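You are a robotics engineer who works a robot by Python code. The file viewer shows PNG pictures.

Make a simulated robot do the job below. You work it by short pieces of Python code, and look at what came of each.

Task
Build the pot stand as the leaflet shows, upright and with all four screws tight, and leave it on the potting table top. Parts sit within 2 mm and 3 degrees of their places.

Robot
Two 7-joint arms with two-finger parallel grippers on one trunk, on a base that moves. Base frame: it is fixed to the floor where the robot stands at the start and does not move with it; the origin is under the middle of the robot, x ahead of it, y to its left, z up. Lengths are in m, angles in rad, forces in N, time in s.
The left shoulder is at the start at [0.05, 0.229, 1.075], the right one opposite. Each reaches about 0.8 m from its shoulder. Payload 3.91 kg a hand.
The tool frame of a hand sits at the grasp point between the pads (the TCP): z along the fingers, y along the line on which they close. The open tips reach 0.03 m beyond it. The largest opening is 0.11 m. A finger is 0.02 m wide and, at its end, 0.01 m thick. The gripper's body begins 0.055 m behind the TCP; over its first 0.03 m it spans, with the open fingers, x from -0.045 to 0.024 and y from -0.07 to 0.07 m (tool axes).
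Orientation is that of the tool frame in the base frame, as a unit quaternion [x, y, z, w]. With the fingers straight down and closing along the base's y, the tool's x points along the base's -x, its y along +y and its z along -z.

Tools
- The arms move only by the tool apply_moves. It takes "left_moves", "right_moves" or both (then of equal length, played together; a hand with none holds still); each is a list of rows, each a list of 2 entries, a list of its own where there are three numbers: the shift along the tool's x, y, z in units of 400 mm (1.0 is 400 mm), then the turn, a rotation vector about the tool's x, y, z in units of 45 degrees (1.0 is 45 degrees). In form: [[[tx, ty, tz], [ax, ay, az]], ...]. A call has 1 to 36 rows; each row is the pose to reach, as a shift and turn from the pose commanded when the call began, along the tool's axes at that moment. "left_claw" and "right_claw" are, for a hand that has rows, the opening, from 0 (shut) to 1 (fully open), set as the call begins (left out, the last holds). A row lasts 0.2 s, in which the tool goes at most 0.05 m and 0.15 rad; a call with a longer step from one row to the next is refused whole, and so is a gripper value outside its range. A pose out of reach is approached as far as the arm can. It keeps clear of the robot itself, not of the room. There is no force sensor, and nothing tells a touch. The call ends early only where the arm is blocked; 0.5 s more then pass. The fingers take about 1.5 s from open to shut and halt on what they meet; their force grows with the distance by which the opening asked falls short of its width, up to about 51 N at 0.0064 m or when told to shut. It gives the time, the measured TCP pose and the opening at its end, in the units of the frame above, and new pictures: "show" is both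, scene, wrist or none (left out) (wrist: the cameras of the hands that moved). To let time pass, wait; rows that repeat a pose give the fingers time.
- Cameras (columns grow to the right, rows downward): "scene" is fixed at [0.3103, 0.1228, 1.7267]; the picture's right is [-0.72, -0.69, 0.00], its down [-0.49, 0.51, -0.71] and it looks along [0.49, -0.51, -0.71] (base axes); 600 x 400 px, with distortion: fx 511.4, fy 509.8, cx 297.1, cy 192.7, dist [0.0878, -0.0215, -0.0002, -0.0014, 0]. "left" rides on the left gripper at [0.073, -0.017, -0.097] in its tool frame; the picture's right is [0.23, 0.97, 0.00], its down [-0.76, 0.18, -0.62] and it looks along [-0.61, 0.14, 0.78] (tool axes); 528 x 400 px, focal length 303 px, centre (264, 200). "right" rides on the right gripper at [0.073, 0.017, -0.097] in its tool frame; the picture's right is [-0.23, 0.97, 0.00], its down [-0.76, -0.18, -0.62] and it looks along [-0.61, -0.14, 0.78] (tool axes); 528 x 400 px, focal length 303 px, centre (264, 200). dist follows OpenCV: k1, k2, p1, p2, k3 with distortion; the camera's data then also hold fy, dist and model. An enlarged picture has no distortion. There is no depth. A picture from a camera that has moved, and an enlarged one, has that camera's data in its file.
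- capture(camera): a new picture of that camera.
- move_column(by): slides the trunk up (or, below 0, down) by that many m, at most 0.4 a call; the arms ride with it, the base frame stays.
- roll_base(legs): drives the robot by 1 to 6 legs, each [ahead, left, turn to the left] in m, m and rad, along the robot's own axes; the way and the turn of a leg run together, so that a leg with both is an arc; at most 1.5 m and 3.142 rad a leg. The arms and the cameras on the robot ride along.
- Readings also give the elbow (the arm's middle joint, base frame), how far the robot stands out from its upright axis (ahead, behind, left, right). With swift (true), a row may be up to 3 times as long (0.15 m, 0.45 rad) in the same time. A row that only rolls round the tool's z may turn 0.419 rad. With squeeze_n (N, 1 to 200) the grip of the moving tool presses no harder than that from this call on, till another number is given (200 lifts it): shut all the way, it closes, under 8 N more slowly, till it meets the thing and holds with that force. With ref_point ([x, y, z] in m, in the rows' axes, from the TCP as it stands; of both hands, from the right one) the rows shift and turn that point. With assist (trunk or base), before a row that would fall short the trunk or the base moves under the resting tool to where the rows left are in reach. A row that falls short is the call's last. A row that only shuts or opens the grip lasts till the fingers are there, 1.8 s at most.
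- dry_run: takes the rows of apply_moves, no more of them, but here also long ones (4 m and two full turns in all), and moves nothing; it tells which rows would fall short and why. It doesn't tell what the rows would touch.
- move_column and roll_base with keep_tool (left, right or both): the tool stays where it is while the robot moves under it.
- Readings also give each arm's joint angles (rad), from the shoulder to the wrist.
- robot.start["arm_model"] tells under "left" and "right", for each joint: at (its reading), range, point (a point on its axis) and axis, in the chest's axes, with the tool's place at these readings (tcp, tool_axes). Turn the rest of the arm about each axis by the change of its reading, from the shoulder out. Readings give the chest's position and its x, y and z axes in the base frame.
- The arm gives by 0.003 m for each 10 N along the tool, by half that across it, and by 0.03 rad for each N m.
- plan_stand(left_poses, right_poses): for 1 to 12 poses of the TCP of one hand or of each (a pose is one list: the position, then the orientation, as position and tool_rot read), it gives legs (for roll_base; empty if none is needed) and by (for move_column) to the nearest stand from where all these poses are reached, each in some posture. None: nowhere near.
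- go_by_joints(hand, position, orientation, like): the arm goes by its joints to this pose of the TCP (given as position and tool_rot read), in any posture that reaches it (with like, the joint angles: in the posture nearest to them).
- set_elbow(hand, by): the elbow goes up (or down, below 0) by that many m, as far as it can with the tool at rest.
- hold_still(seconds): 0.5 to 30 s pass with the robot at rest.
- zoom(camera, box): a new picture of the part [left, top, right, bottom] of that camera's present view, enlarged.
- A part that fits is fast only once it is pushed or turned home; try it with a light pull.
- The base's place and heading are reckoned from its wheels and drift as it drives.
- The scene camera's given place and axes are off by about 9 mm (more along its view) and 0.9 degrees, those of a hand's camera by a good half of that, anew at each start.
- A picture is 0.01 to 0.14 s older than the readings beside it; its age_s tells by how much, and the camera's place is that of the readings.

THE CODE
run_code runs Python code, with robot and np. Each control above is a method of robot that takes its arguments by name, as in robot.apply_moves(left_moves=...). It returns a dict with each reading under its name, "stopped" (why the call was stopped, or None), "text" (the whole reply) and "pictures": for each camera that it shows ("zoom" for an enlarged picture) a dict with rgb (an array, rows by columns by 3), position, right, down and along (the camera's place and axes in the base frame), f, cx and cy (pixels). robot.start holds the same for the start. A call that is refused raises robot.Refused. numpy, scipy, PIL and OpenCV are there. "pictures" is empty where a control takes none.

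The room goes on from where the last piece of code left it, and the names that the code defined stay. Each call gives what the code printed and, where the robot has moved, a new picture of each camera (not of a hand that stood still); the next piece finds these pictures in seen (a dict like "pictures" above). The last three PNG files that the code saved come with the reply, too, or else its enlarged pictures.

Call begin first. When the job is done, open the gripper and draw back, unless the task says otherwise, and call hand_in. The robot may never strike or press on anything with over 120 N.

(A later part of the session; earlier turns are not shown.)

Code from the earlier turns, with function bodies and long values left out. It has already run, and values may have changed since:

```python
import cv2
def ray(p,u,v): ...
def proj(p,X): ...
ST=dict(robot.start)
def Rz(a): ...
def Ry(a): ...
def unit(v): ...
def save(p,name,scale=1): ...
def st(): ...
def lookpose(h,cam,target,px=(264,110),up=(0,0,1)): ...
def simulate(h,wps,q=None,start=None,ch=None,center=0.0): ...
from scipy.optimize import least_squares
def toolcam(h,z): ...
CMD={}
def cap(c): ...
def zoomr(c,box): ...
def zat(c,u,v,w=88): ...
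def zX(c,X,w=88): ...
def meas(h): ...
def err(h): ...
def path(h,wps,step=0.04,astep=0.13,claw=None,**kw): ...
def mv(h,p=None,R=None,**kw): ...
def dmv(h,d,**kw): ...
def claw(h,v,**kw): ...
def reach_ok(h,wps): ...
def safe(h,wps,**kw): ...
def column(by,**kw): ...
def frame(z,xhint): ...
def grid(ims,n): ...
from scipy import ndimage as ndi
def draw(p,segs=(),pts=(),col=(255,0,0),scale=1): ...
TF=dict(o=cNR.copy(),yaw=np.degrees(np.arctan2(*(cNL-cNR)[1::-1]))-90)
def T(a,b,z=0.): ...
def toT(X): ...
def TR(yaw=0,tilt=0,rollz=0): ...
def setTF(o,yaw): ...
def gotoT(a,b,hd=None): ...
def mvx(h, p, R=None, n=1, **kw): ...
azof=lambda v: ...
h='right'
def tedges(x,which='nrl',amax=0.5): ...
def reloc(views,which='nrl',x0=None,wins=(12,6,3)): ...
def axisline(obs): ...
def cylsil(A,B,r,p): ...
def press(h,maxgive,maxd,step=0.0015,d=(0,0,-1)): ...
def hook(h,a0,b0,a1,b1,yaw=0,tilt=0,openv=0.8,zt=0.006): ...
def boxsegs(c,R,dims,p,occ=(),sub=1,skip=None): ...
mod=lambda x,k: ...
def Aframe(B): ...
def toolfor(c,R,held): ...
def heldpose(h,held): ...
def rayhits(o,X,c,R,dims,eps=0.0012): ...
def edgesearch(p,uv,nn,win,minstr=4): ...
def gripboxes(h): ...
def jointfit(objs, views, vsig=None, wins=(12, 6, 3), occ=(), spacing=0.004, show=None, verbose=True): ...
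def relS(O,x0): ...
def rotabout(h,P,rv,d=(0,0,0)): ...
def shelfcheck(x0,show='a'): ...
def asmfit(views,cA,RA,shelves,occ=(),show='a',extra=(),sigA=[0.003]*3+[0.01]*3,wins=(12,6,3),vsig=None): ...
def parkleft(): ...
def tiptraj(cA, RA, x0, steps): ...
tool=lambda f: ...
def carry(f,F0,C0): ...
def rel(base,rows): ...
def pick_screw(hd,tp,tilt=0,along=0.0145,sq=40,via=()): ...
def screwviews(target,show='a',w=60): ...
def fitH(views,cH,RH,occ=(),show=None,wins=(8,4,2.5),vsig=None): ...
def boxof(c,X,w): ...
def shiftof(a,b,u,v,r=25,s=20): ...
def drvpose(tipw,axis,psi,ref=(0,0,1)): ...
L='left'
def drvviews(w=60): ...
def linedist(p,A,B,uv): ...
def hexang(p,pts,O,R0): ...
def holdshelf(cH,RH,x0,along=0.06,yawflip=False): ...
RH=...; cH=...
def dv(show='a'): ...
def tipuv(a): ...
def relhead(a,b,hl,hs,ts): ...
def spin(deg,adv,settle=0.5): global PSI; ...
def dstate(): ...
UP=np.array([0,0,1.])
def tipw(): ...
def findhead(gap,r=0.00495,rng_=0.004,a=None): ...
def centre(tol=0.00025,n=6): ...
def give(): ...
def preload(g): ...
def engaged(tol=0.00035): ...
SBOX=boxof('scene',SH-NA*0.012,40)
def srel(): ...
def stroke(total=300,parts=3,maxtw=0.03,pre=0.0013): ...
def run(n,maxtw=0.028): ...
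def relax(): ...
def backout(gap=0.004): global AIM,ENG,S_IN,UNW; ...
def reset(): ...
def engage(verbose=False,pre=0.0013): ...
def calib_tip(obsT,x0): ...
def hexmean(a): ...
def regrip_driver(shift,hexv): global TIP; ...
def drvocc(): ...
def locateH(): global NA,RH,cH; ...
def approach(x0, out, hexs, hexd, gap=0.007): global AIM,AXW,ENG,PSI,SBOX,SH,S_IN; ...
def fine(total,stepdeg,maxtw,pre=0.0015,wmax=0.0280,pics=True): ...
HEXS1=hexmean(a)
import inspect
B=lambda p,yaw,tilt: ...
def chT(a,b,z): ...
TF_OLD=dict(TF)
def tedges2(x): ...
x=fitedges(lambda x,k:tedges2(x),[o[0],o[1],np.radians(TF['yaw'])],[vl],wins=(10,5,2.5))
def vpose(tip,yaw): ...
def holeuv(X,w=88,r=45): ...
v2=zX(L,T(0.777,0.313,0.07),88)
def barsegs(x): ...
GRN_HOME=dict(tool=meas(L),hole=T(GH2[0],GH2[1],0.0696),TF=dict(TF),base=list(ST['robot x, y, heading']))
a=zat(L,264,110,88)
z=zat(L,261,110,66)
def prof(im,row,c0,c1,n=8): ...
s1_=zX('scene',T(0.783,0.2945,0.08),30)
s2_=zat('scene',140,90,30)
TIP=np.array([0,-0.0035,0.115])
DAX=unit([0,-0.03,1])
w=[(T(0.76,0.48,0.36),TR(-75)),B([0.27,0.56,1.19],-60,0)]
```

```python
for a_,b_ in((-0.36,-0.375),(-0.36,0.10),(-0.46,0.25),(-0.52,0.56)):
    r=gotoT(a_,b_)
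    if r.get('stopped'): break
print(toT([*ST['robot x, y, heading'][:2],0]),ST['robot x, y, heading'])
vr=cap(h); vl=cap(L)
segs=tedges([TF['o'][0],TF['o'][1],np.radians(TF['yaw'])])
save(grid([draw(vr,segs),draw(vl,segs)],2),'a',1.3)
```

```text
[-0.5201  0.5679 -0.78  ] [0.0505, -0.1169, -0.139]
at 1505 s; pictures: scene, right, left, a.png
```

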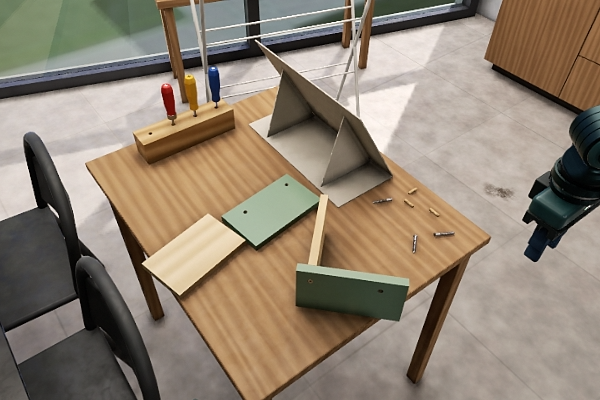

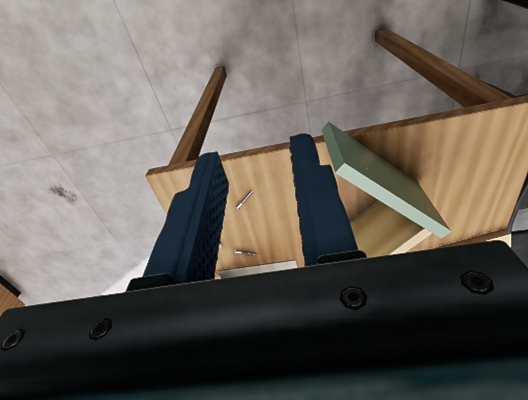

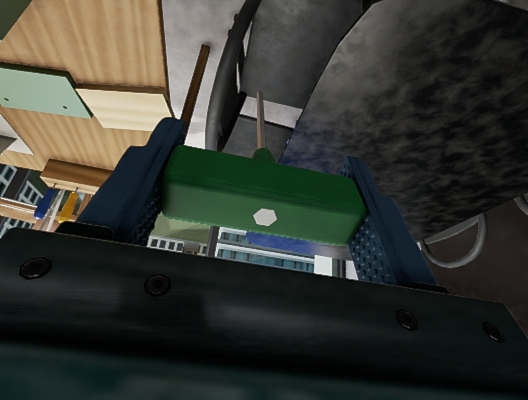

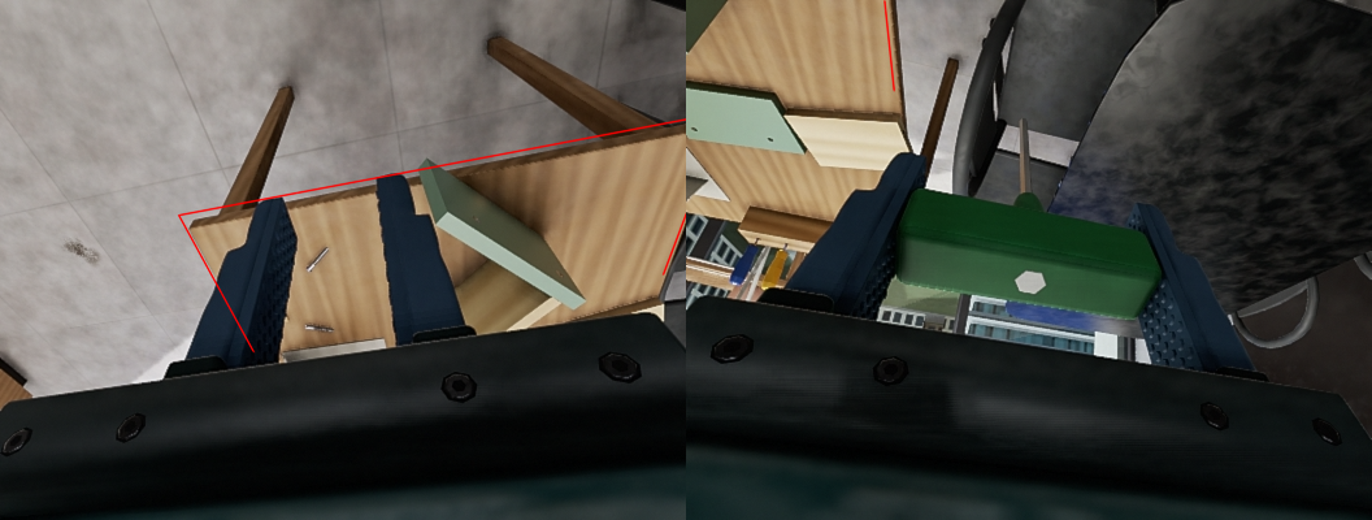

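```python
setTF(TF_OLD['o'],TF_OLD['yaw'])
safe(h,[(T(0.03,0.33,0.36),TR(0,12))],claw=1.0)
v1=cap(h)
x=reloc([v1],wins=(16,8,3))
safe(h,[(T(0.03,0.22,0.33),TR(10,20))]); v2=cap(h)
x=reloc([v1,v2],wins=(5,3))
segs=tedges(x); save(grid([draw(v1,segs),draw(v2,segs)],2),'a',1.3)
print(toT([*ST['robot x, y, heading'][:2],0]),np.degrees(ST['robot x, y, heading'][2])-TF['yaw'])
```

```text
Traceback (most recent call last):
  File "code164", line 4, in <module>
    x=reloc([v1],wins=(16,8,3))
  File "code71", line 11, in reloc
    x=fitedges(lambda x,k:tedges(x,which),x0,views,wins=wins)
  File "code41", line 39, in fitedges
    s=least_squares(f,x,loss='cauchy',f_scale=max(0.5,win/5),x_scale=0.001); x=s.x
  File "code41", line 38, in f
    return np.concatenate(o)
           ~~~~~~~~~~~~~~^^^
ValueError: need at least one array to concatenate
at 1507 s; pictures: scene, right
```

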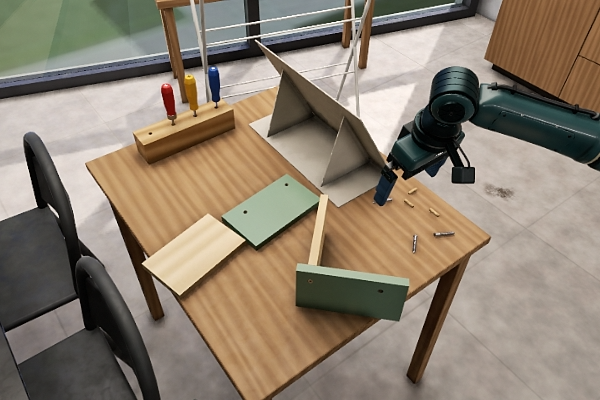

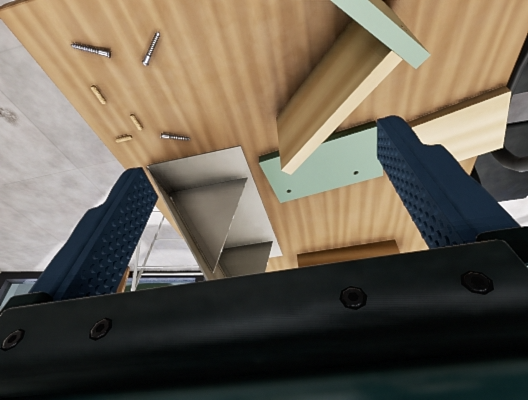

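```python
safe(h,[(T(0.03,0.33,0.36),TR(0,-14))]); v2=cap(h)
x=[TF['o'][0],TF['o'][1],np.radians(TF['yaw'])]
save(draw(v2,tedges(x)),'b')
x=reloc([v2],wins=(20,10,4)); x=reloc([v1,v2],wins=(4,2.5))
segs=tedges(x); save(grid([draw(v1,segs),draw(v2,segs)],2),'a',1.3)
print(toT([*ST['robot x, y, heading'][:2],0]),np.degrees(ST['robot x, y, heading'][2])-TF['yaw'])
```

```text
fit n 123 med 0.56 inl 0.67
reloc shift [0.0024 0.0032] 0.7921615706615501
fit n 172 med 0.36 inl 0.76
reloc shift [0.0002 0.0005] 0.12433662061662432
[-0.5394  0.5692 -0.78  ] 0.142285345670361
at 1509 s; pictures: scene, right, b.png, a.png
```

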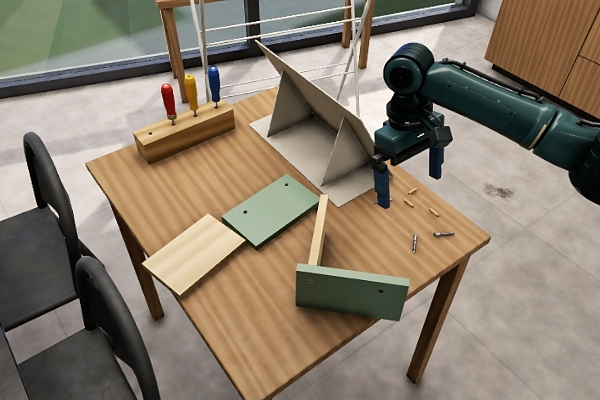

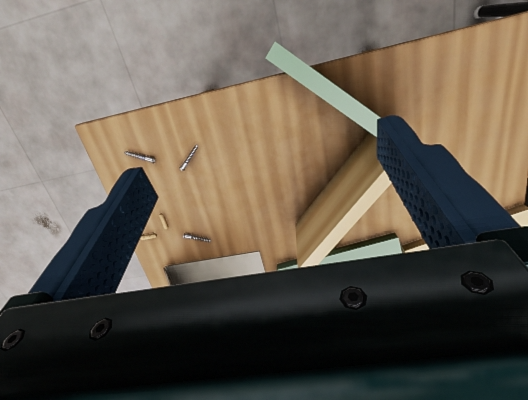

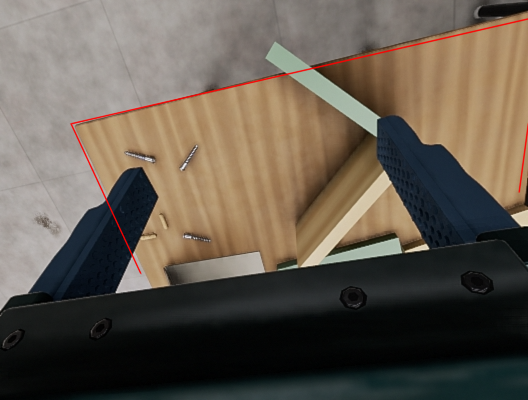

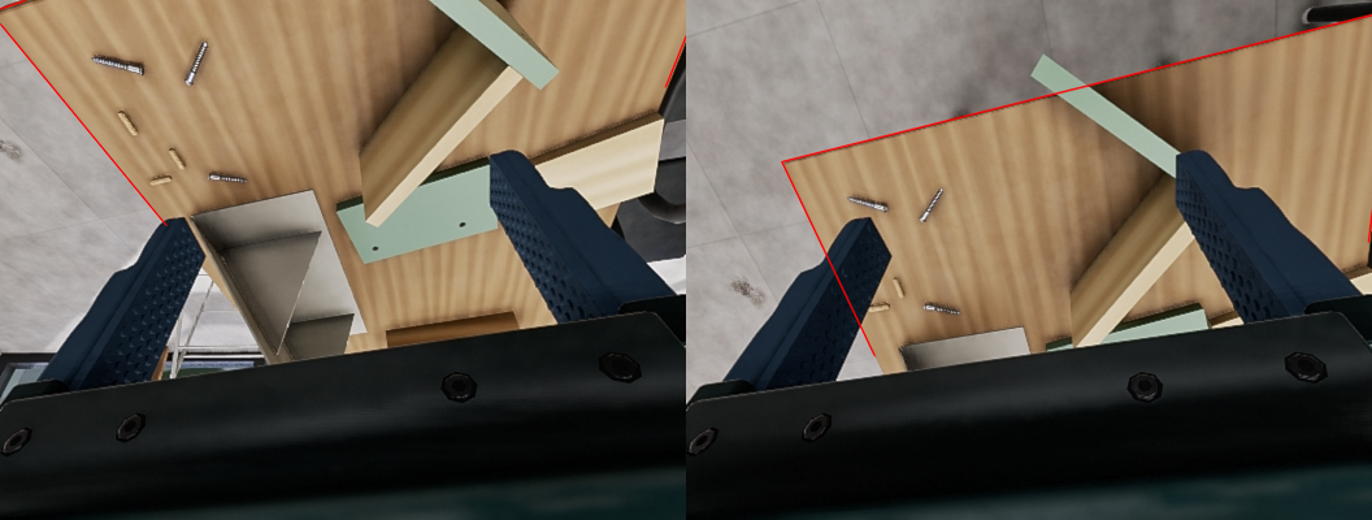

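```python
def retf(c,R,old):
    Q=Rz(TF['yaw']-old['yaw']); return TF['o']+Q@(c-old['o']),Q@R
cH,RH=retf(cH,RH,TF_OLD); NA=unit([RH[0,2],RH[1,2],0]); AXW=NA.copy(); SH=cH+RH@[0.081,0.035,-0.018]
cH,RH=fitH([v1,v2],cH,RH,occ=[],wins=(6,3)); NA=unit([RH[0,2],RH[1,2],0]); AXW=NA.copy(); SH=cH+RH@[0.081,0.035,-0.018]
safe(h,[(T(0.0,0.27,0.36),TR(0,0))])
w=[B([0.42,0.30,1.15],-20,35),B([0.45,0.22,1.08],-40,60),B([0.42,0.09,1.02],-45,90)]
print(reach_ok(L,w)); safe(L,w); column(-0.07); r=gotoT(-0.47,0.56); st(); print(toT(tipw()))
```

```text
joint n 167 med 0.17 inl 0.92
A moved [-1.1343 -2.8546 -0.0943] [-0.0025  0.0003 -0.5014]
(True, 'every row is in reach')
left [ 0.5477 -0.1052  0.9492] [ 0.315  0.633 -0.314  0.633] 0.0753 [ 0.009  0.74  -0.648  2.047  0.351  0.016  0.222] [0.2411, 0.278, 0.9702]
right [ 0.6124 -0.5083  1.0733] [ 0.071  0.997  0.001 -0.001] 0.1099 [ 1.573  0.808 -1.398  1.365  1.539 -1.74   0.56 ] [0.335, -0.6126, 1.2131]
base [0.119, -0.1352, -0.136] chest [0.1175, -0.1384, 1.208] out [0.587, 0.295, 0.502, 0.505] t 1517.7
[0.0305 0.5677 0.1696]
at 1518 s; pictures: scene, right, left
```

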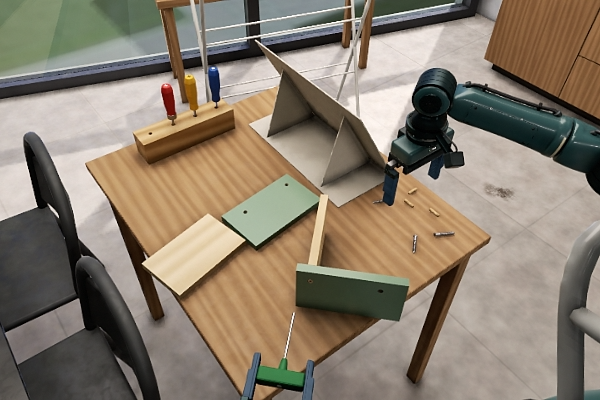

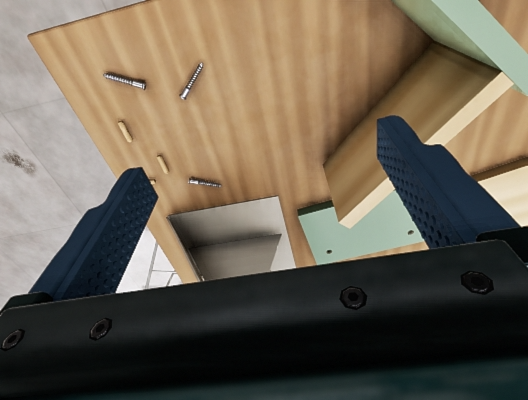

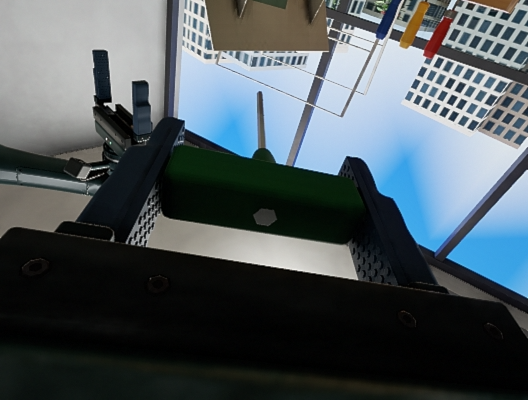

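```python
X0=T(0.03,0.545,0.17); PSI=180.
mvx(L,*drvpose(X0,NA,180))
cam=X0-NA*0.02+[0,0,0.235]+np.cross(NA,UP)*0.03
w=[lookpose(h,cam,X0-NA*0.03,px=(264,110),up=[*(Rz(TF['yaw']+45)@[1,0,0])[:2],0])]
print(reach_ok(h,w),toT(w[0][0]))
safe(h,w)
def drvviews2():
    pm,Rm=meas(L); X=pm+Rm@(TIP-DAX*0.03)
    return zat(L,262,118,88),zX(h,X,150),(pm,Rm)
k180=drvviews2(); spin(-90,0); k90=drvviews2()
save(grid([k180[0],k180[1],k90[0],k90[1]],2),'a',1.4)
```

```text
(True, 'every row is in reach') [0.0251 0.5754 0.2922]
at 1526 s; pictures: scene, right, left, a.png
```

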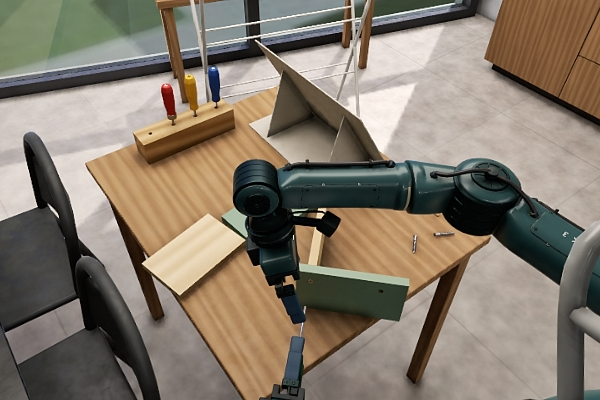

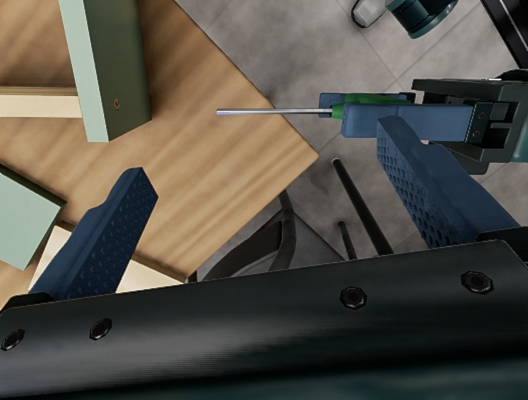

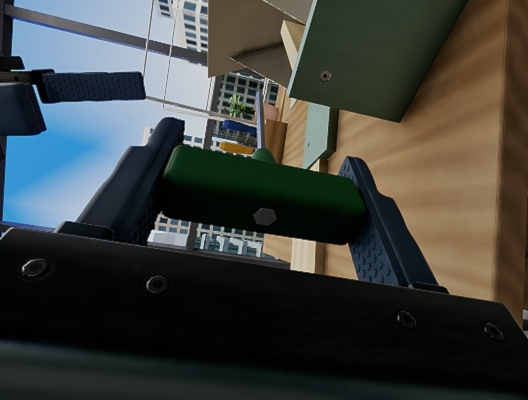

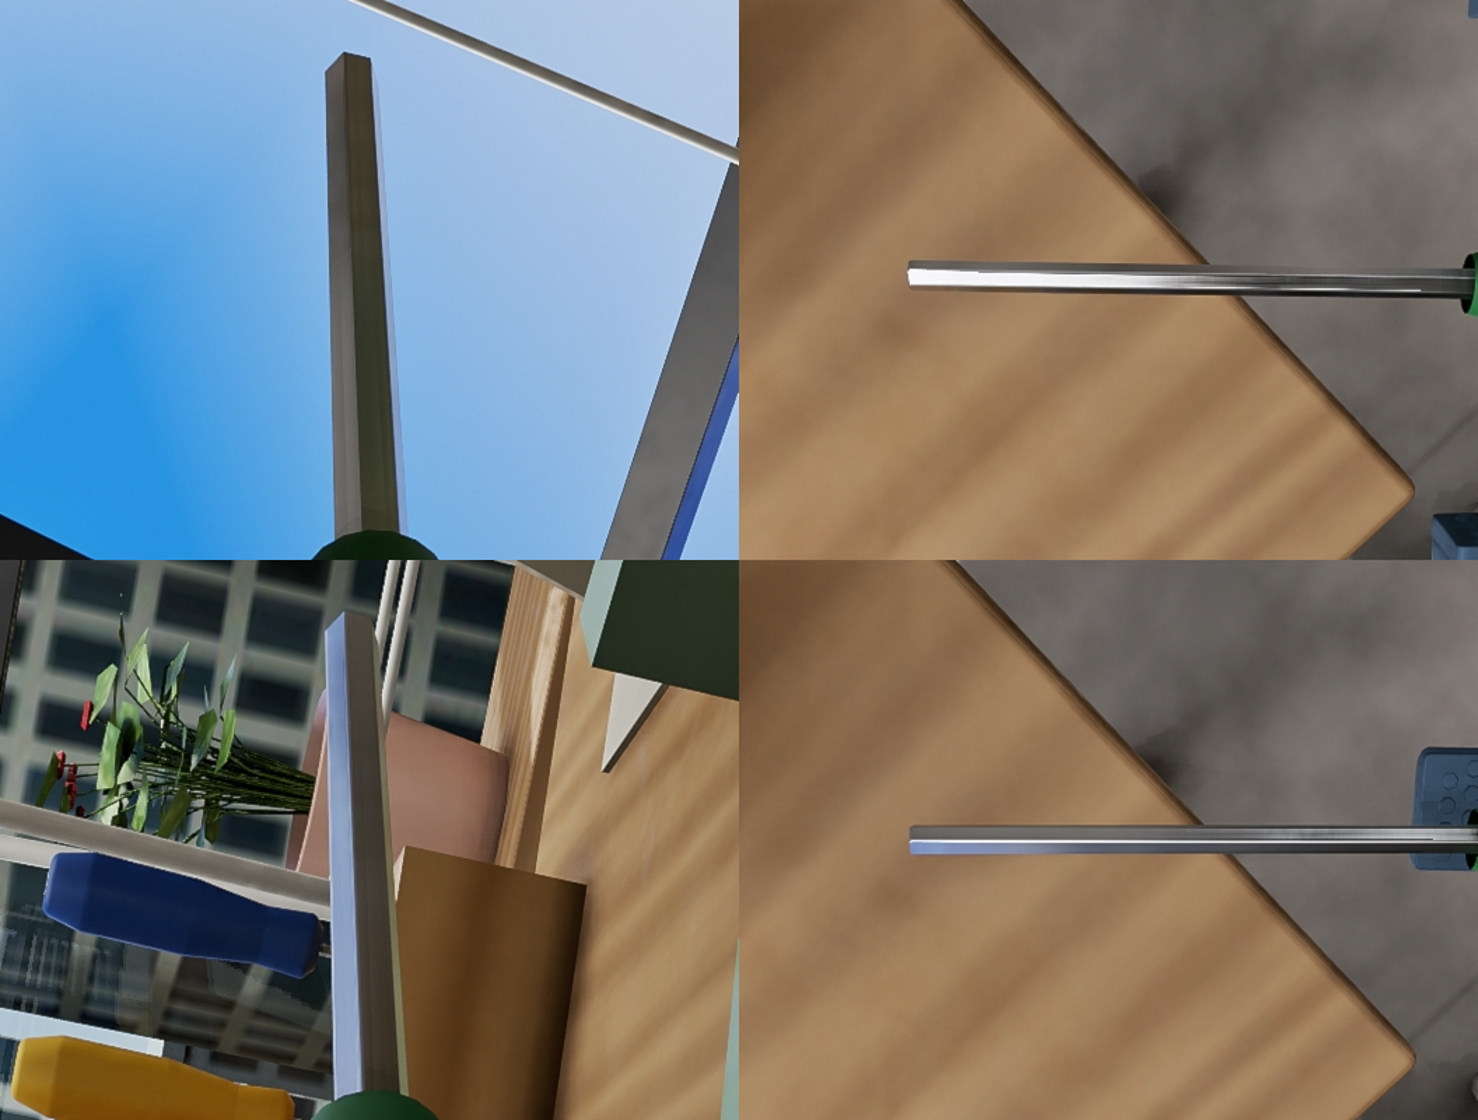

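```python
S_=lambda *a:np.array(a)/1.4
obsG=[(k180,S_(351.5,77),S_(370.5,520),S_(170,275),S_(716,283.5)),(k90,S_(351.5,77),S_(370.5,520),S_(170,279.5),S_(716,279.5))]
def calib_tip2(obsT,x0):
    def f(x):
        tip=x[:3]; ax=unit([x[3],x[4],1]); o=[]
        for k,l0,l1,r0,r1 in obsT:
            tc=toolcam(L,k[0]); o+=list((proj(tc,tip)-l0)/1.0)+[linedist(tc,tip,tip-ax*0.03,l1)/1.0]
            pm,Rm=k[2]; X=pm+Rm@tip+x[5:8]; o+=list((proj(k[1],X)-r0)/2.5)+[linedist(k[1],X,X-Rm@ax*0.03,r1)/2.5]
        o+=list((x[5:8]-[-0.0009,0.0005,0])/0.001)+[(tip-ax*(tip[2]+0.004))[1]/0.0004]
        return np.array(o)
    s=least_squares(f,x0,x_scale=0.001); print(s.x*1000,np.round(s.fun,1)); return s.x[:3].copy(),unit([s.x[3],s.x[4],1])
TIP,DAX=calib_tip2(obsG,[0,-0.003,0.115,0,-0.03,0,0,0]); print(TIP,DAX,TIP-DAX*TIP[2])
tc=toolcam(L,k180[0]); print(proj(tc,[0,0,0.115])*1.4,proj(tc,[0,0,0.045])*1.4)
a=hexang(tc,[S_(325,72),S_(345,52),S_(371,58)],TIP,frame(DAX,[1,0,0])); print(a*1000,hexmean(a))
```

```text
[ -1.0393  -3.1139 116.0108 -12.4927 -27.1208  -1.1226   0.2951  -0.035 ] [-0.  -0.  -0.1  0.3  0.3  0.  -0.  -0.  -0.1 -0.3  0.   0.2 -0.2 -0.2 -0.   0.3]
[-0.001  -0.0031  0.116 ] [-0.0125 -0.0271  0.9996] [0.0004 0.     0.0001]
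[390.4258  77.8521] [387.7204 478.2778]
[[-0.0852 -2.2582 -0.    ]
 [ 1.9119 -0.9919  0.    ]
 [ 1.9088  1.2363 -0.    ]] -28.867444236409355
at 1526 s; pictures: none, as the robot has not moved
```

```python
mvx(L,*drvpose(X0,NA,90)); PSI=90.
pm,Rm=meas(L); ax=Rm@DAX; X=pm+Rm@(TIP-DAX*0.045)+[-0.0008,0.0005,0]
R=frame(np.array([0,0,-1.])+ax*ax[2],-ax); G=X-R@[0,0,0.018]
w=[(G+[0,0,0.07],R)]; print(reach_ok(h,w))
safe(h,w,claw=0.25); mvx(h,G+[0,0,0.03],R); mvx(h,G,R,step=0.01,n=2)
v=zat(h,255,150,200); save(grid([v,cap(L)],2),'a',1.3); print(err(h),meas(h)[0]-G)
```

```text
(True, 'every row is in reach')
(array([-2.569 , -0.236 , -0.3752]), array([ 1.4252, -0.5523,  3.0253])) [ 0.0001 -0.0008 -0.0006]
at 1538 s; pictures: scene, right, a.png
```

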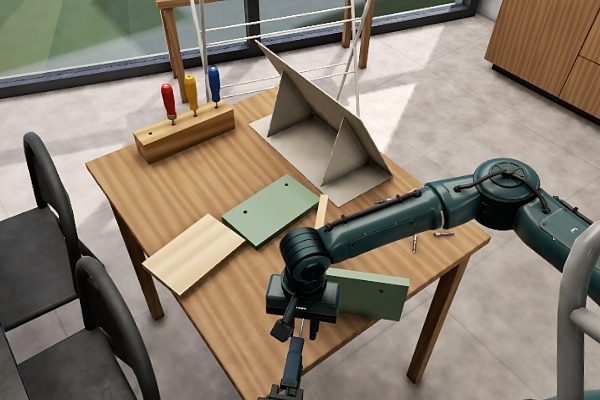

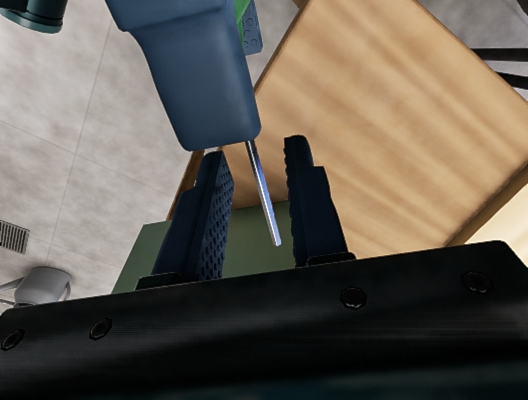

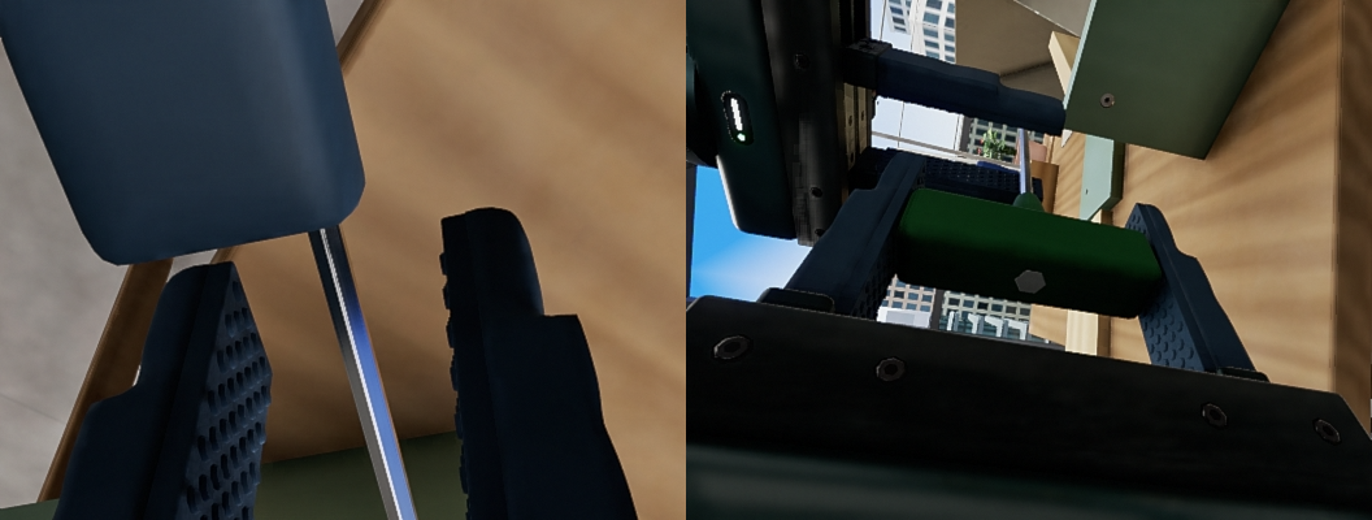

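```python
def markuv():
    z=zat(L,264,216,66); g=z['rgb'].astype(float); m=(g.min(2)>0.55*g[170:230,234:294].min(2).max())&(np.abs(g[...,0]-g[...,1])<0.25*g[...,1])
    lab,n=ndi.label(m); k=lab[200,264]; yy,xx=np.nonzero(lab==k); return z,(xx.mean(),yy.mean())
def ontool(z,uv,zt):
    tc=toolcam(L,z); o,d=ray(tc,*uv); return o+d*(zt-o[2])/d[2]
z,u=markuv(); print('mark before',ontool(z,u,-0.0125)*1000)
pm0,Rm0=meas(L); barc=pm0+Rm0@(TIP-DAX*0.120); axw=Rm0@DAX
w=claw(h,0,squeeze_n=200); print('shaft width',w,err(h),err(L))
if not 0.001<w<0.006: raise RuntimeError('no shaft')
claw(L,0.76)
Rn=frame(axw,Rm0[:,0]); pn=barc+axw*0.004
mvx(L,pn,Rn,n=2,step=0.003); print(err(L))
z,u=markuv(); print('mark after',ontool(z,u,-0.0125)*1000)
a=zat(L,262,118,88); save(grid([a,z,zat(h,255,150,200)],3),'a')
```

```text
mark before [ -0.8098   0.7354 -12.5   ]
shaft width 0.0034 (array([-2.7842,  0.8869, -0.0155]), array([ 2.3231, -1.7253,  1.8437])) (array([-0.1588,  1.7511,  0.1329]), array([ 5.3305, -0.1851,  3.8678]))
(array([-0.8469,  0.1849,  0.0035]), array([-4.33  ,  2.1238, -2.3754]))
mark after [ -2.135    0.4672 -12.5   ]
at 1544 s; pictures: scene, right, left, a.png
```

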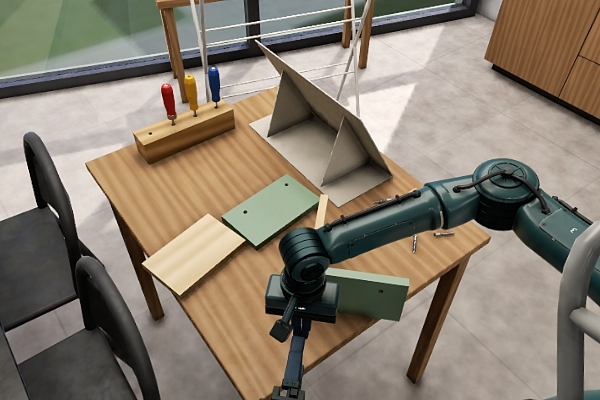

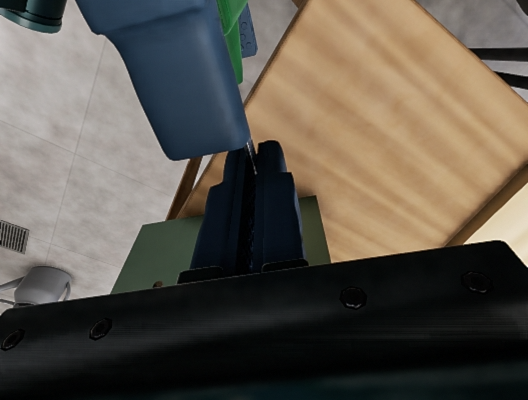

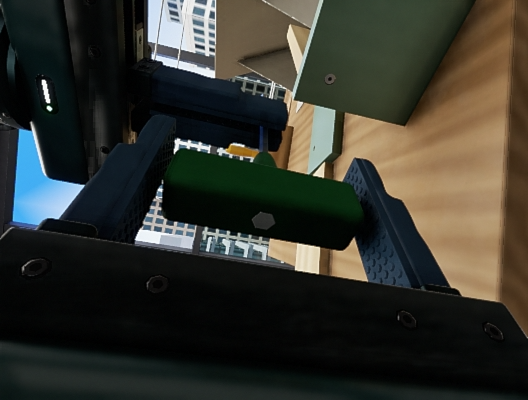

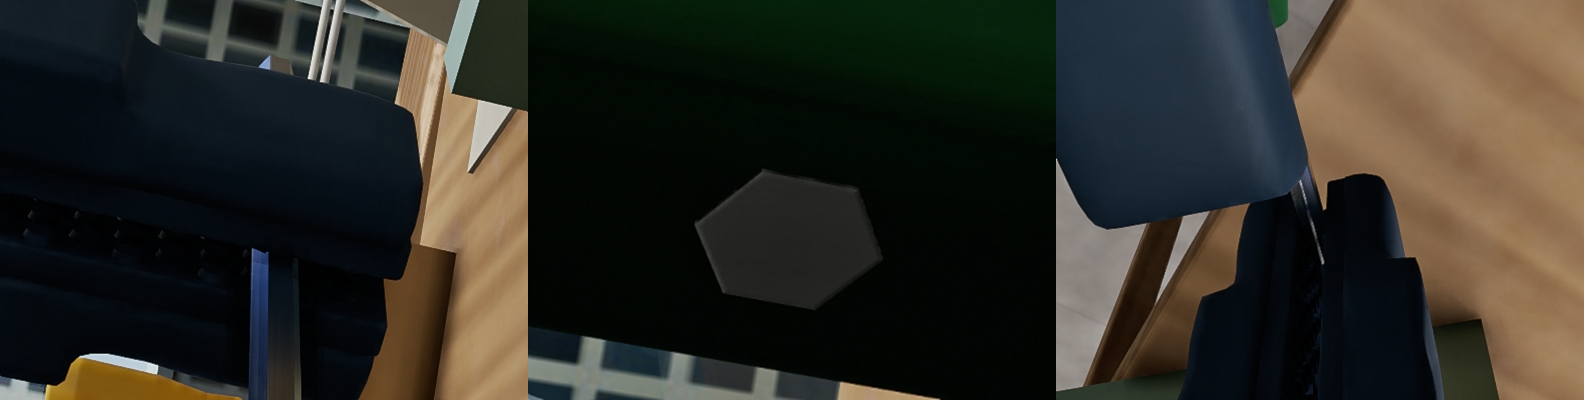

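```python
def markhex():
    z=zat(L,264,216,66); g=cv2.GaussianBlur(z['rgb'].astype(np.float32),(0,0),1)[...,0]
    c=g[185:250,235:295].max(); m=g>0.5*np.median(g[g>0.6*c]); lab,n=ndi.label(m)
    sizes=[((lab==k)[150:280,200:330]).sum() for k in range(1,n+1)]; mm=(lab==1+int(np.argmax(sizes))).astype(np.uint8)
    ct=max(cv2.findContours(mm,cv2.RETR_EXTERNAL,cv2.CHAIN_APPROX_NONE)[0],key=len)[:,0]
    P=np.array([ontool(z,u,-0.0125) for u in ct[::2]]); M=cv2.moments(P[:,:2].astype(np.float32)*1000); c0=np.array([M['m10'],M['m01']])/M['m00']/1000
    Q=P[:,:2]-c0; r=np.hypot(*Q.T); th=np.arctan2(Q[:,1],Q[:,0]); o=np.argsort(th); tt=np.linspace(-np.pi,np.pi,360,endpoint=False); rr=np.interp(tt,th[o],r[o],period=2*np.pi)
    return c0*1000,float(np.degrees(np.angle(np.sum(rr*np.exp(6j*(tt-np.pi/2)))))/6),float(rr.mean()*1000)
print(markhex())
print('tip',ontool(a,(273.6,74),0.116)*1000,' old tip',ontool(k90[0],(251,55),0.116)*1000)
vl=cap(L)
for nm,v_,pp in(('now',vl,[(168,214),(345,249)]),):
    P=[ontool(v_,u,-0.011) for u in pp]; print(nm,np.round(P,4),azof(P[1]-P[0]))
```

```text
(array([-3.086 ,  0.6737]), 0.7196661848124314, 4.216376486796348)
tip [ -2.6126  -0.021  116.    ]  old tip [ -1.0381  -3.1222 116.    ]
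now [[-0.0094 -0.0352 -0.011 ]
 [-0.0119  0.038  -0.011 ]] 92.01240495941002
at 1544 s; pictures: 3803_zoom.png
```

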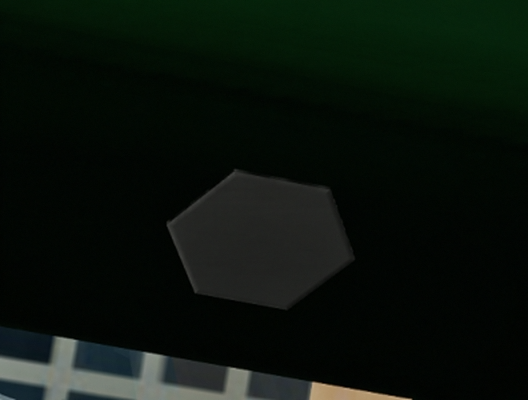

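```python
pc,Rc=CMD[L]; path(L,[(pc+Rc@[-0.0022,0.0003,0],Rc@Rz(1.2)@Ry(-0.25))]); print(markhex())
print(claw(L,0,squeeze_n=10),claw(L,0,squeeze_n=200),err(L),err(h)); print(markhex())
claw(h,0.3); dmv(h,[0,0,0.07],step=0.015); print(markhex())
TIP=np.array([0,0,0.116]); DAX=np.array([0,0,1.])
safe(h,[lookpose(h,cam,X0-NA*0.03,px=(264,110),up=[*(Rz(TF['yaw']+45)@[1,0,0])[:2],0])],claw=1.0)
mvx(L,*drvpose(X0,NA,90)); PSI=90.
k90=drvviews2(); spin(90,0); k180=drvviews2()
save(grid([k180[0],k180[1],k90[0],k90[1]],2),'a',1.4)
```

```text
(array([-0.4886,  1.1598]), -0.7446960267633266, 4.149404252666238)
0.0756 0.0751 (array([-1.2943,  1.3657,  0.0005]), array([ 3.9629, -1.7025,  2.1517])) (array([-2.3154,  0.6184, -0.0878]), array([ 1.6019, -1.1168,  3.102 ]))
(array([-0.4908,  0.3961]), -0.9218259724499491, 4.15317412576394)
(array([-0.4924,  0.3914]), -0.7657103607021214, 4.146900362785231)
at 1560 s; pictures: scene, right, left, a.png
```

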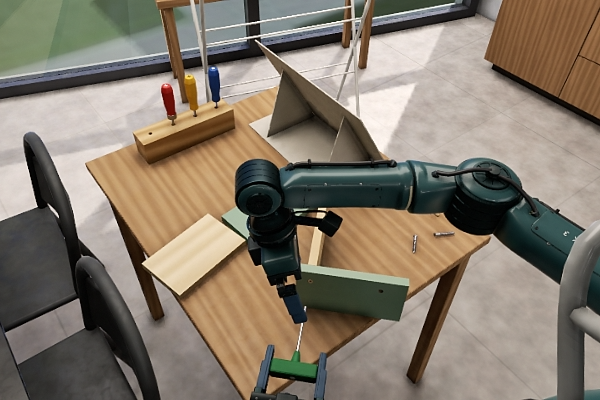

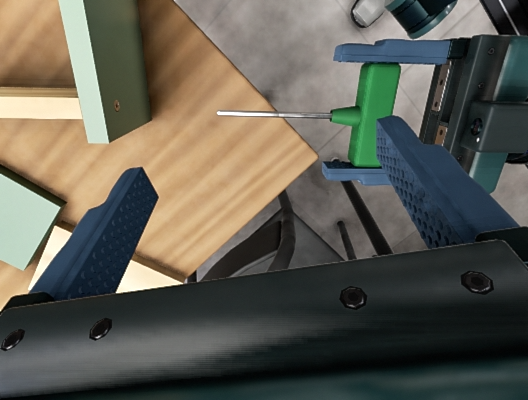

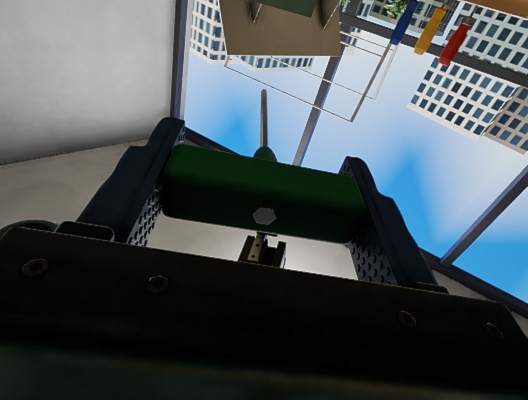

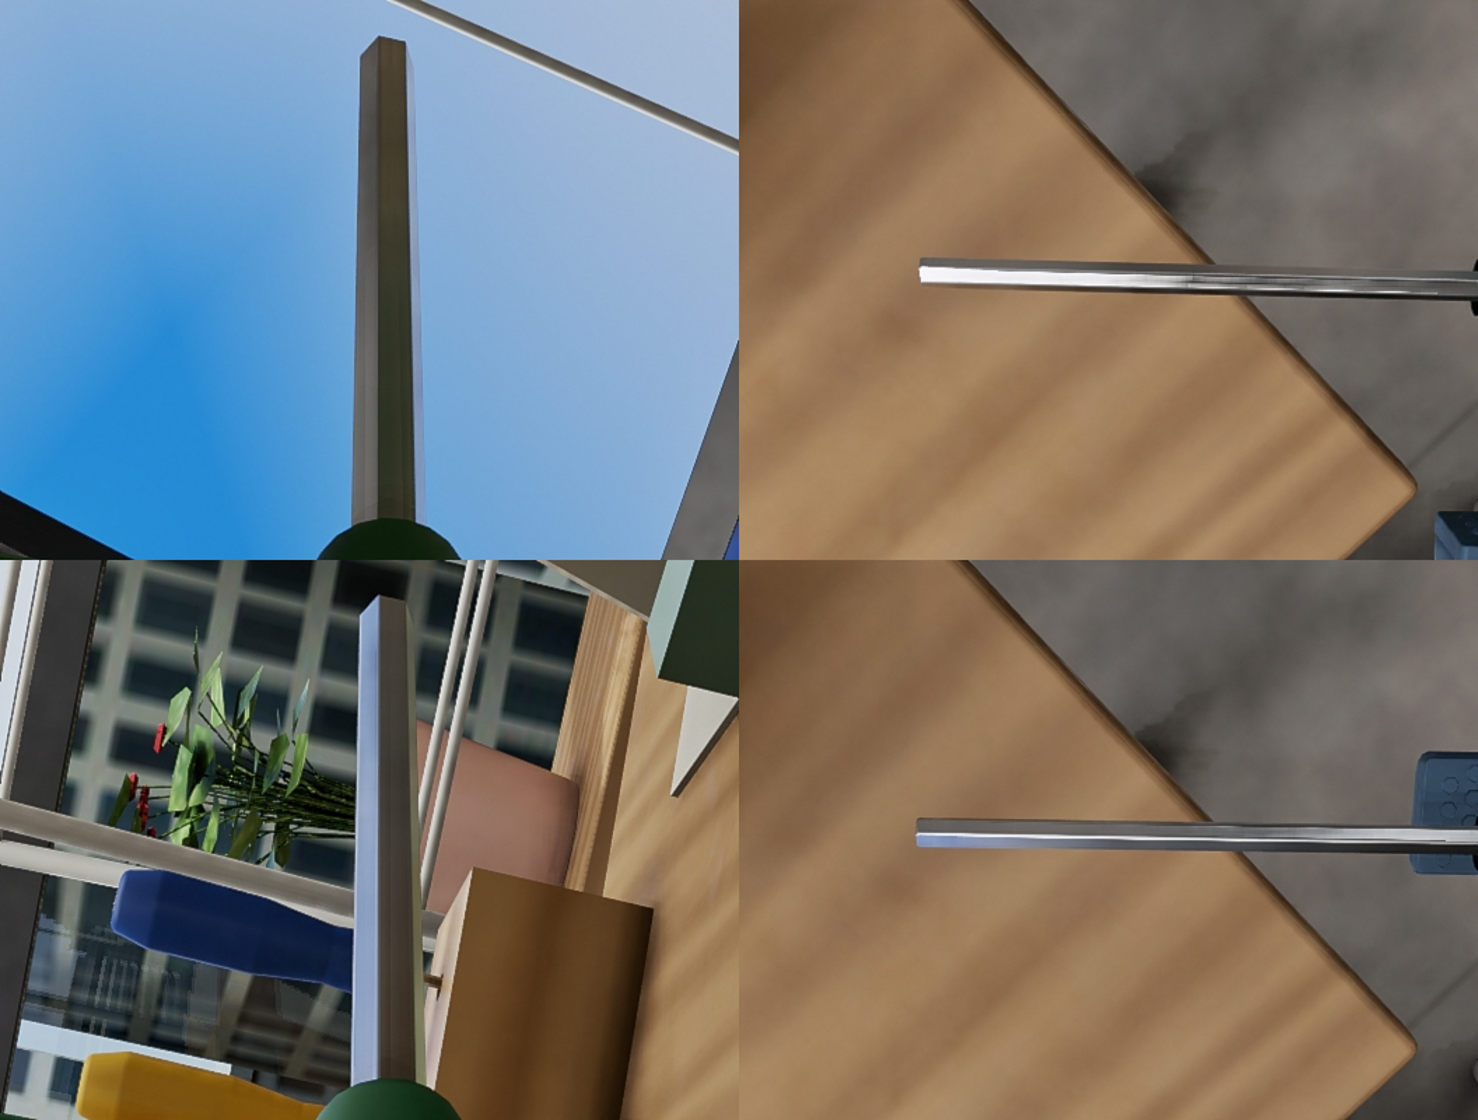

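```python
obsG=[(k180,S_(386.5,61),S_(388.5,500),S_(181,271),S_(716,284.5)),(k90,S_(386.5,61),S_(388.5,500),S_(178,273),S_(716,280.5))]
TIP,DAX=calib_tip2(obsG,[0,0,0.115,0,0,0,0,0]); print(TIP,DAX,TIP-DAX*TIP[2])
tc=toolcam(L,k180[0]); a=hexang(tc,[S_(360,57),S_(380,36),S_(406,42)],TIP,frame(DAX,[1,0,0])); print(a*1000,hexmean(a)); HEXD=29.5
HBOX=[231,67,297,117]; PARX=0.343
import re
for n in('findhead','approach','backout','fine'):
    s=inspect.getsource(globals()[n]) if n!='x' else ''
    SRC=globals().setdefault('SRC',{}); SRC[n]=s
def findhead(gap,r=0.00495,rng_=0.004,a=None):
    a=zoomr(L,HBOX) if a is None else a; tc=toolcam(L,a)
    im=cv2.GaussianBlur(a['rgb'].astype(np.float32),(0,0),1.2)
    th=np.radians(np.arange(0,360,5)); ring=np.c_[np.cos(th),np.sin(th),0*th]; C=TIP+DAX*gap
    uv0=proj(tc,C+ring*r); c0=proj(tc,C); nn=uv0-c0; nn/=np.linalg.norm(nn,axis=1)[:,None]; tu=proj(tc,TIP)
    J=np.array([proj(tc,C+[1e-3,0,0])-c0,proj(tc,C+[0,1e-3,0])-c0]).T
    def score(D):
        q=uv0[None]+(D@J.T)[:,None,:]; m=~((np.abs(q[...,0]-tu[0])<35)&(q[...,1]>tu[1]-28))
        s=lambda q:np.stack([ndi.map_coordinates(im[:,:,c],[q[...,1],q[...,0]],order=1,mode='nearest') for c in range(3)],-1)
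        g=np.minimum(np.linalg.norm(s(q-nn*2)-s(q+nn*2),axis=-1),25)
        return (g*m).sum(1)/m.sum(1)
    g=np.arange(-rng_*1000,rng_*1000+.01,0.1); D=np.array(np.meshgrid(g,g)).reshape(2,-1).T; sc=score(D); best=D[np.argmax(sc)]
    g=np.arange(-0.2,0.21,0.025); D=best+np.array(np.meshgrid(g,g)).reshape(2,-1).T; sc=score(D); w=np.clip(sc-0.97*sc.max(),0,None); best=w@D/w.sum()
    img=a['rgb'].copy()
    for u in uv0+J@best: cv2.circle(img,tuple(np.round(u).astype(int).tolist()),1,(255,0,0),-1)
    return np.r_[best/1000,0],float(sc.max()),img
exec(SRC['approach'].replace('0.29','PARX')); exec(SRC['backout'].replace('0.29','PARX')); exec(SRC['fine'].replace('[230,45,296,95]','HBOX').replace('wmax=0.0280','wmax=0.0775').replace('[160:370,200:350]','[100:310,190:340]'))
def drvocc(): 
    pm,Rm=meas(L); return gripboxes(L)+[(pm+Rm@[0,0,-0.003],Rm,[0.026,0.08,0.026]),(pm+Rm@[0,0,0.02],Rm,[0.018,0.018,0.04]),(pm+Rm@[0,0,0.075],Rm,[0.007,0.007,0.09])]
safe(h,[(T(0.05,0.35,0.30),TR(0,0))])
r=gotoT(-0.43,0.56); print(toT(tipw()))
spin(-90,0); mv(L,*drvpose(SH-NA*0.05,NA,90)); locateH(); holdshelf(cH,RH,0.081); locateH()
```

```text
[  0.9941  -0.5787 115.8586   0.0145  -5.3517  -0.6278   0.9289   0.0437] [-0.   0.  -0.  -0.2  0.2 -0.  -0.   0.  -0.   0.1 -0.4  0.1  0.3  0.4  0.   0.2]
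[ 0.001  -0.0006  0.1159] [ 0.     -0.0054  1.    ] [0.001 0.    0.   ]
[[-0.1813 -2.2276  0.    ]
 [ 1.8961 -1.0024  0.    ]
 [ 1.9124  1.215  -0.    ]] -29.98162347861017
[0.0675 0.5435 0.1697]
joint n 126 med 0.19 inl 1.0
A moved [ 0.1989  1.2886 -0.3098] [ 0.0083 -0.0046 -0.2066]
hold 0.0177 (array([-0.1211,  0.3888,  0.667 ]), array([-0.8375,  1.8331, -1.5081])) (array([-0.6504,  0.2567,  0.8777]), array([ 1.8355, -4.2858, -3.5296]))
joint n 123 med 0.18 inl 1.0
A moved [-0.8568 -0.5126 -0.1074] [ 0.0073 -0.0044 -0.0011]
at 1577 s; pictures: scene, right, left, 3854_zoom.png, 3874_zoom.png
```

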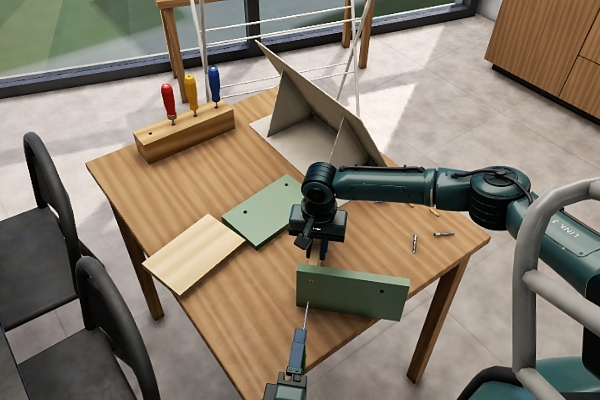

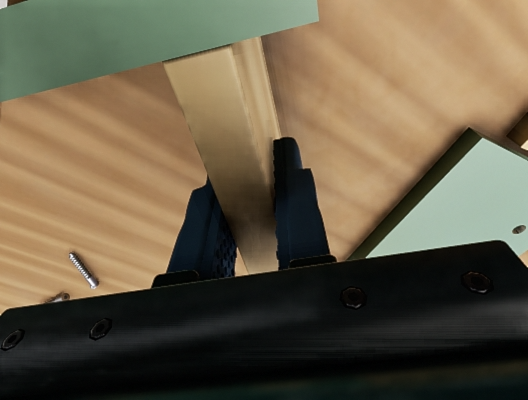

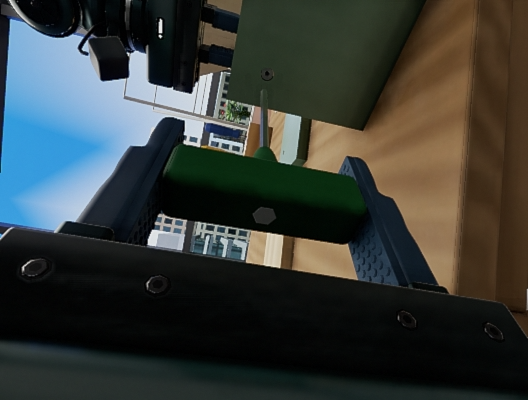

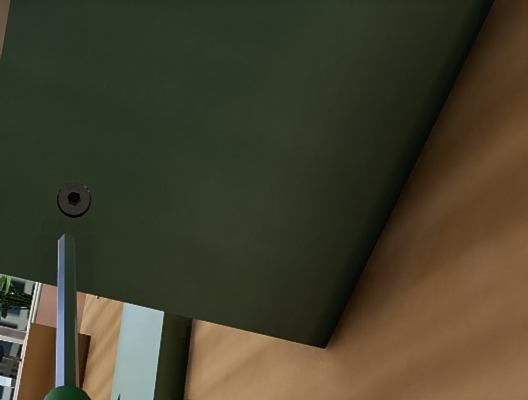

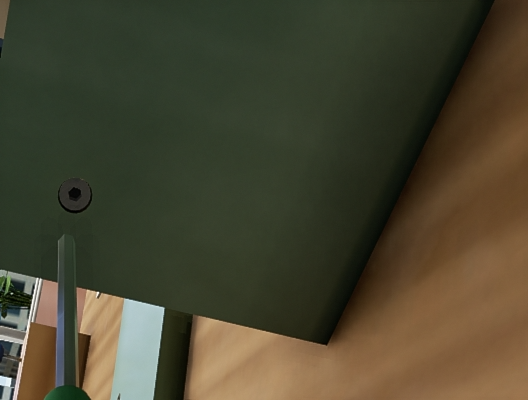

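```python
SH=cH+RH@[0.081,0.035,-0.018]; AXW=NA.copy(); st()
for tgt in(-100,-60,-30,0,200,240,300,330):
    ps=np.linspace(90,tgt,5)[1:]; w=[drvpose(SH-NA*0.02,NA,p_) for p_ in ps]; ok,t=reach_ok(L,w); q,e,m=simulate(L,w); print(tgt,ok,np.round(q,2),round(e,4),t[:110] if not ok else '')
```

```text
left [ 0.574  -0.1692  0.883 ] [-0.222  0.673 -0.67   0.219] 0.0751 [ 0.162  0.62  -0.958  1.817  1.138  0.204  0.934] [0.3099, 0.2345, 0.9519]
right [ 0.7183 -0.3644  0.8929] [0.454 0.891 0.002 0.002] 0.0177 [ 1.363  0.325 -1.621  0.97   1.471 -1.358  1.468] [0.4547, -0.4943, 1.1435]
base [0.1541, -0.1432, -0.133] chest [0.1554, -0.1432, 1.2082] out [0.645, 0.295, 0.468, 0.373] t 1577.4
-100 False [ 0.56  0.65 -1.43  1.74  1.57  0.49  3.  ] 0.3151 left hand would fall short: row 3, 4 (row 3: joint 7 at its end (1 is at the shoulder); short by 0.0 m and 0.2
-60 False [ 0.58  0.65 -1.46  1.73  1.57  0.51  3.  ] 0.1114 left hand would fall short: row 4 (row 4: joint 7 at its end (1 is at the shoulder); short by 0.001 m and 0.36
-30 True [ 0.45  0.63 -1.28  1.73  1.46  0.4   2.87] 0.0 
0 True [ 0.41  0.62 -1.24  1.73  1.42  0.36  2.36] 0.0 
200 True [ 0.1   0.45 -0.79  1.74  0.24  0.09 -0.21] 0.0 
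240 True [ 0.07  0.43 -0.76  1.73 -0.1   0.1  -0.58] 0.0 
300 True [ 0.04  0.39 -0.7   1.73 -0.61  0.13 -1.16] 0.0 
330 True [ 0.02  0.37 -0.66  1.73 -0.86  0.15 -1.46] 0.0
at 1577 s; pictures: scene
```

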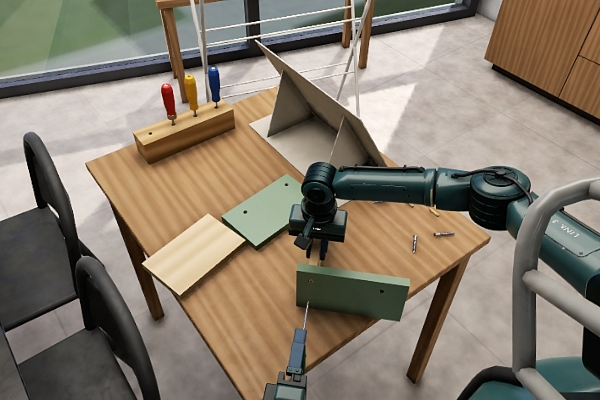

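```python
PSI0=90.; HEXD=30.
approach(0.081,0.0,HEXS1,HEXD); print(PSI,dstate())
d,sc,img=findhead(0.007); print(d*1000,sc)
ok,i=engage(verbose=True); print(ok,i,dstate())
d,sc,img2=findhead(0.0); print(d*1000,sc)
save(grid([cv2.convertScaleAbs(img,alpha=2),cv2.convertScaleAbs(img2,alpha=2),zoomr('scene',SBOX)],3),'a')
```

```text
90.22741666276309 {'psi': 90, 'tip': [0.8, -0.8, -7.4], 'give': -0.2, 'twist': -2.9, 'j7': 0.93, 'w': 0.0751}
[ 1.1175 -0.9049  0.    ] 21.272245134626115
   [(7.4, [1.0, -0.9]), (6.0, [0.1, -0.0]), (4.2, [0.4, -0.2]), (3.5, [0.4, 0.6]), (2.0, [-0.3, 0.3]), (0.3, [0.3, -0.4]), (-1.9, [0.2, -0.5]), (-2.4, [-0.4, 0.1])] depth 3.8
True 0 {'psi': 90, 'tip': [-0.1, 0.1, 3.8], 'give': -0.2, 'twist': -2.6, 'j7': 0.913, 'w': 0.0751}
[-0.8151  0.2284  0.    ] 23.712286812918528
at 1590 s; pictures: scene, left, a.png
```

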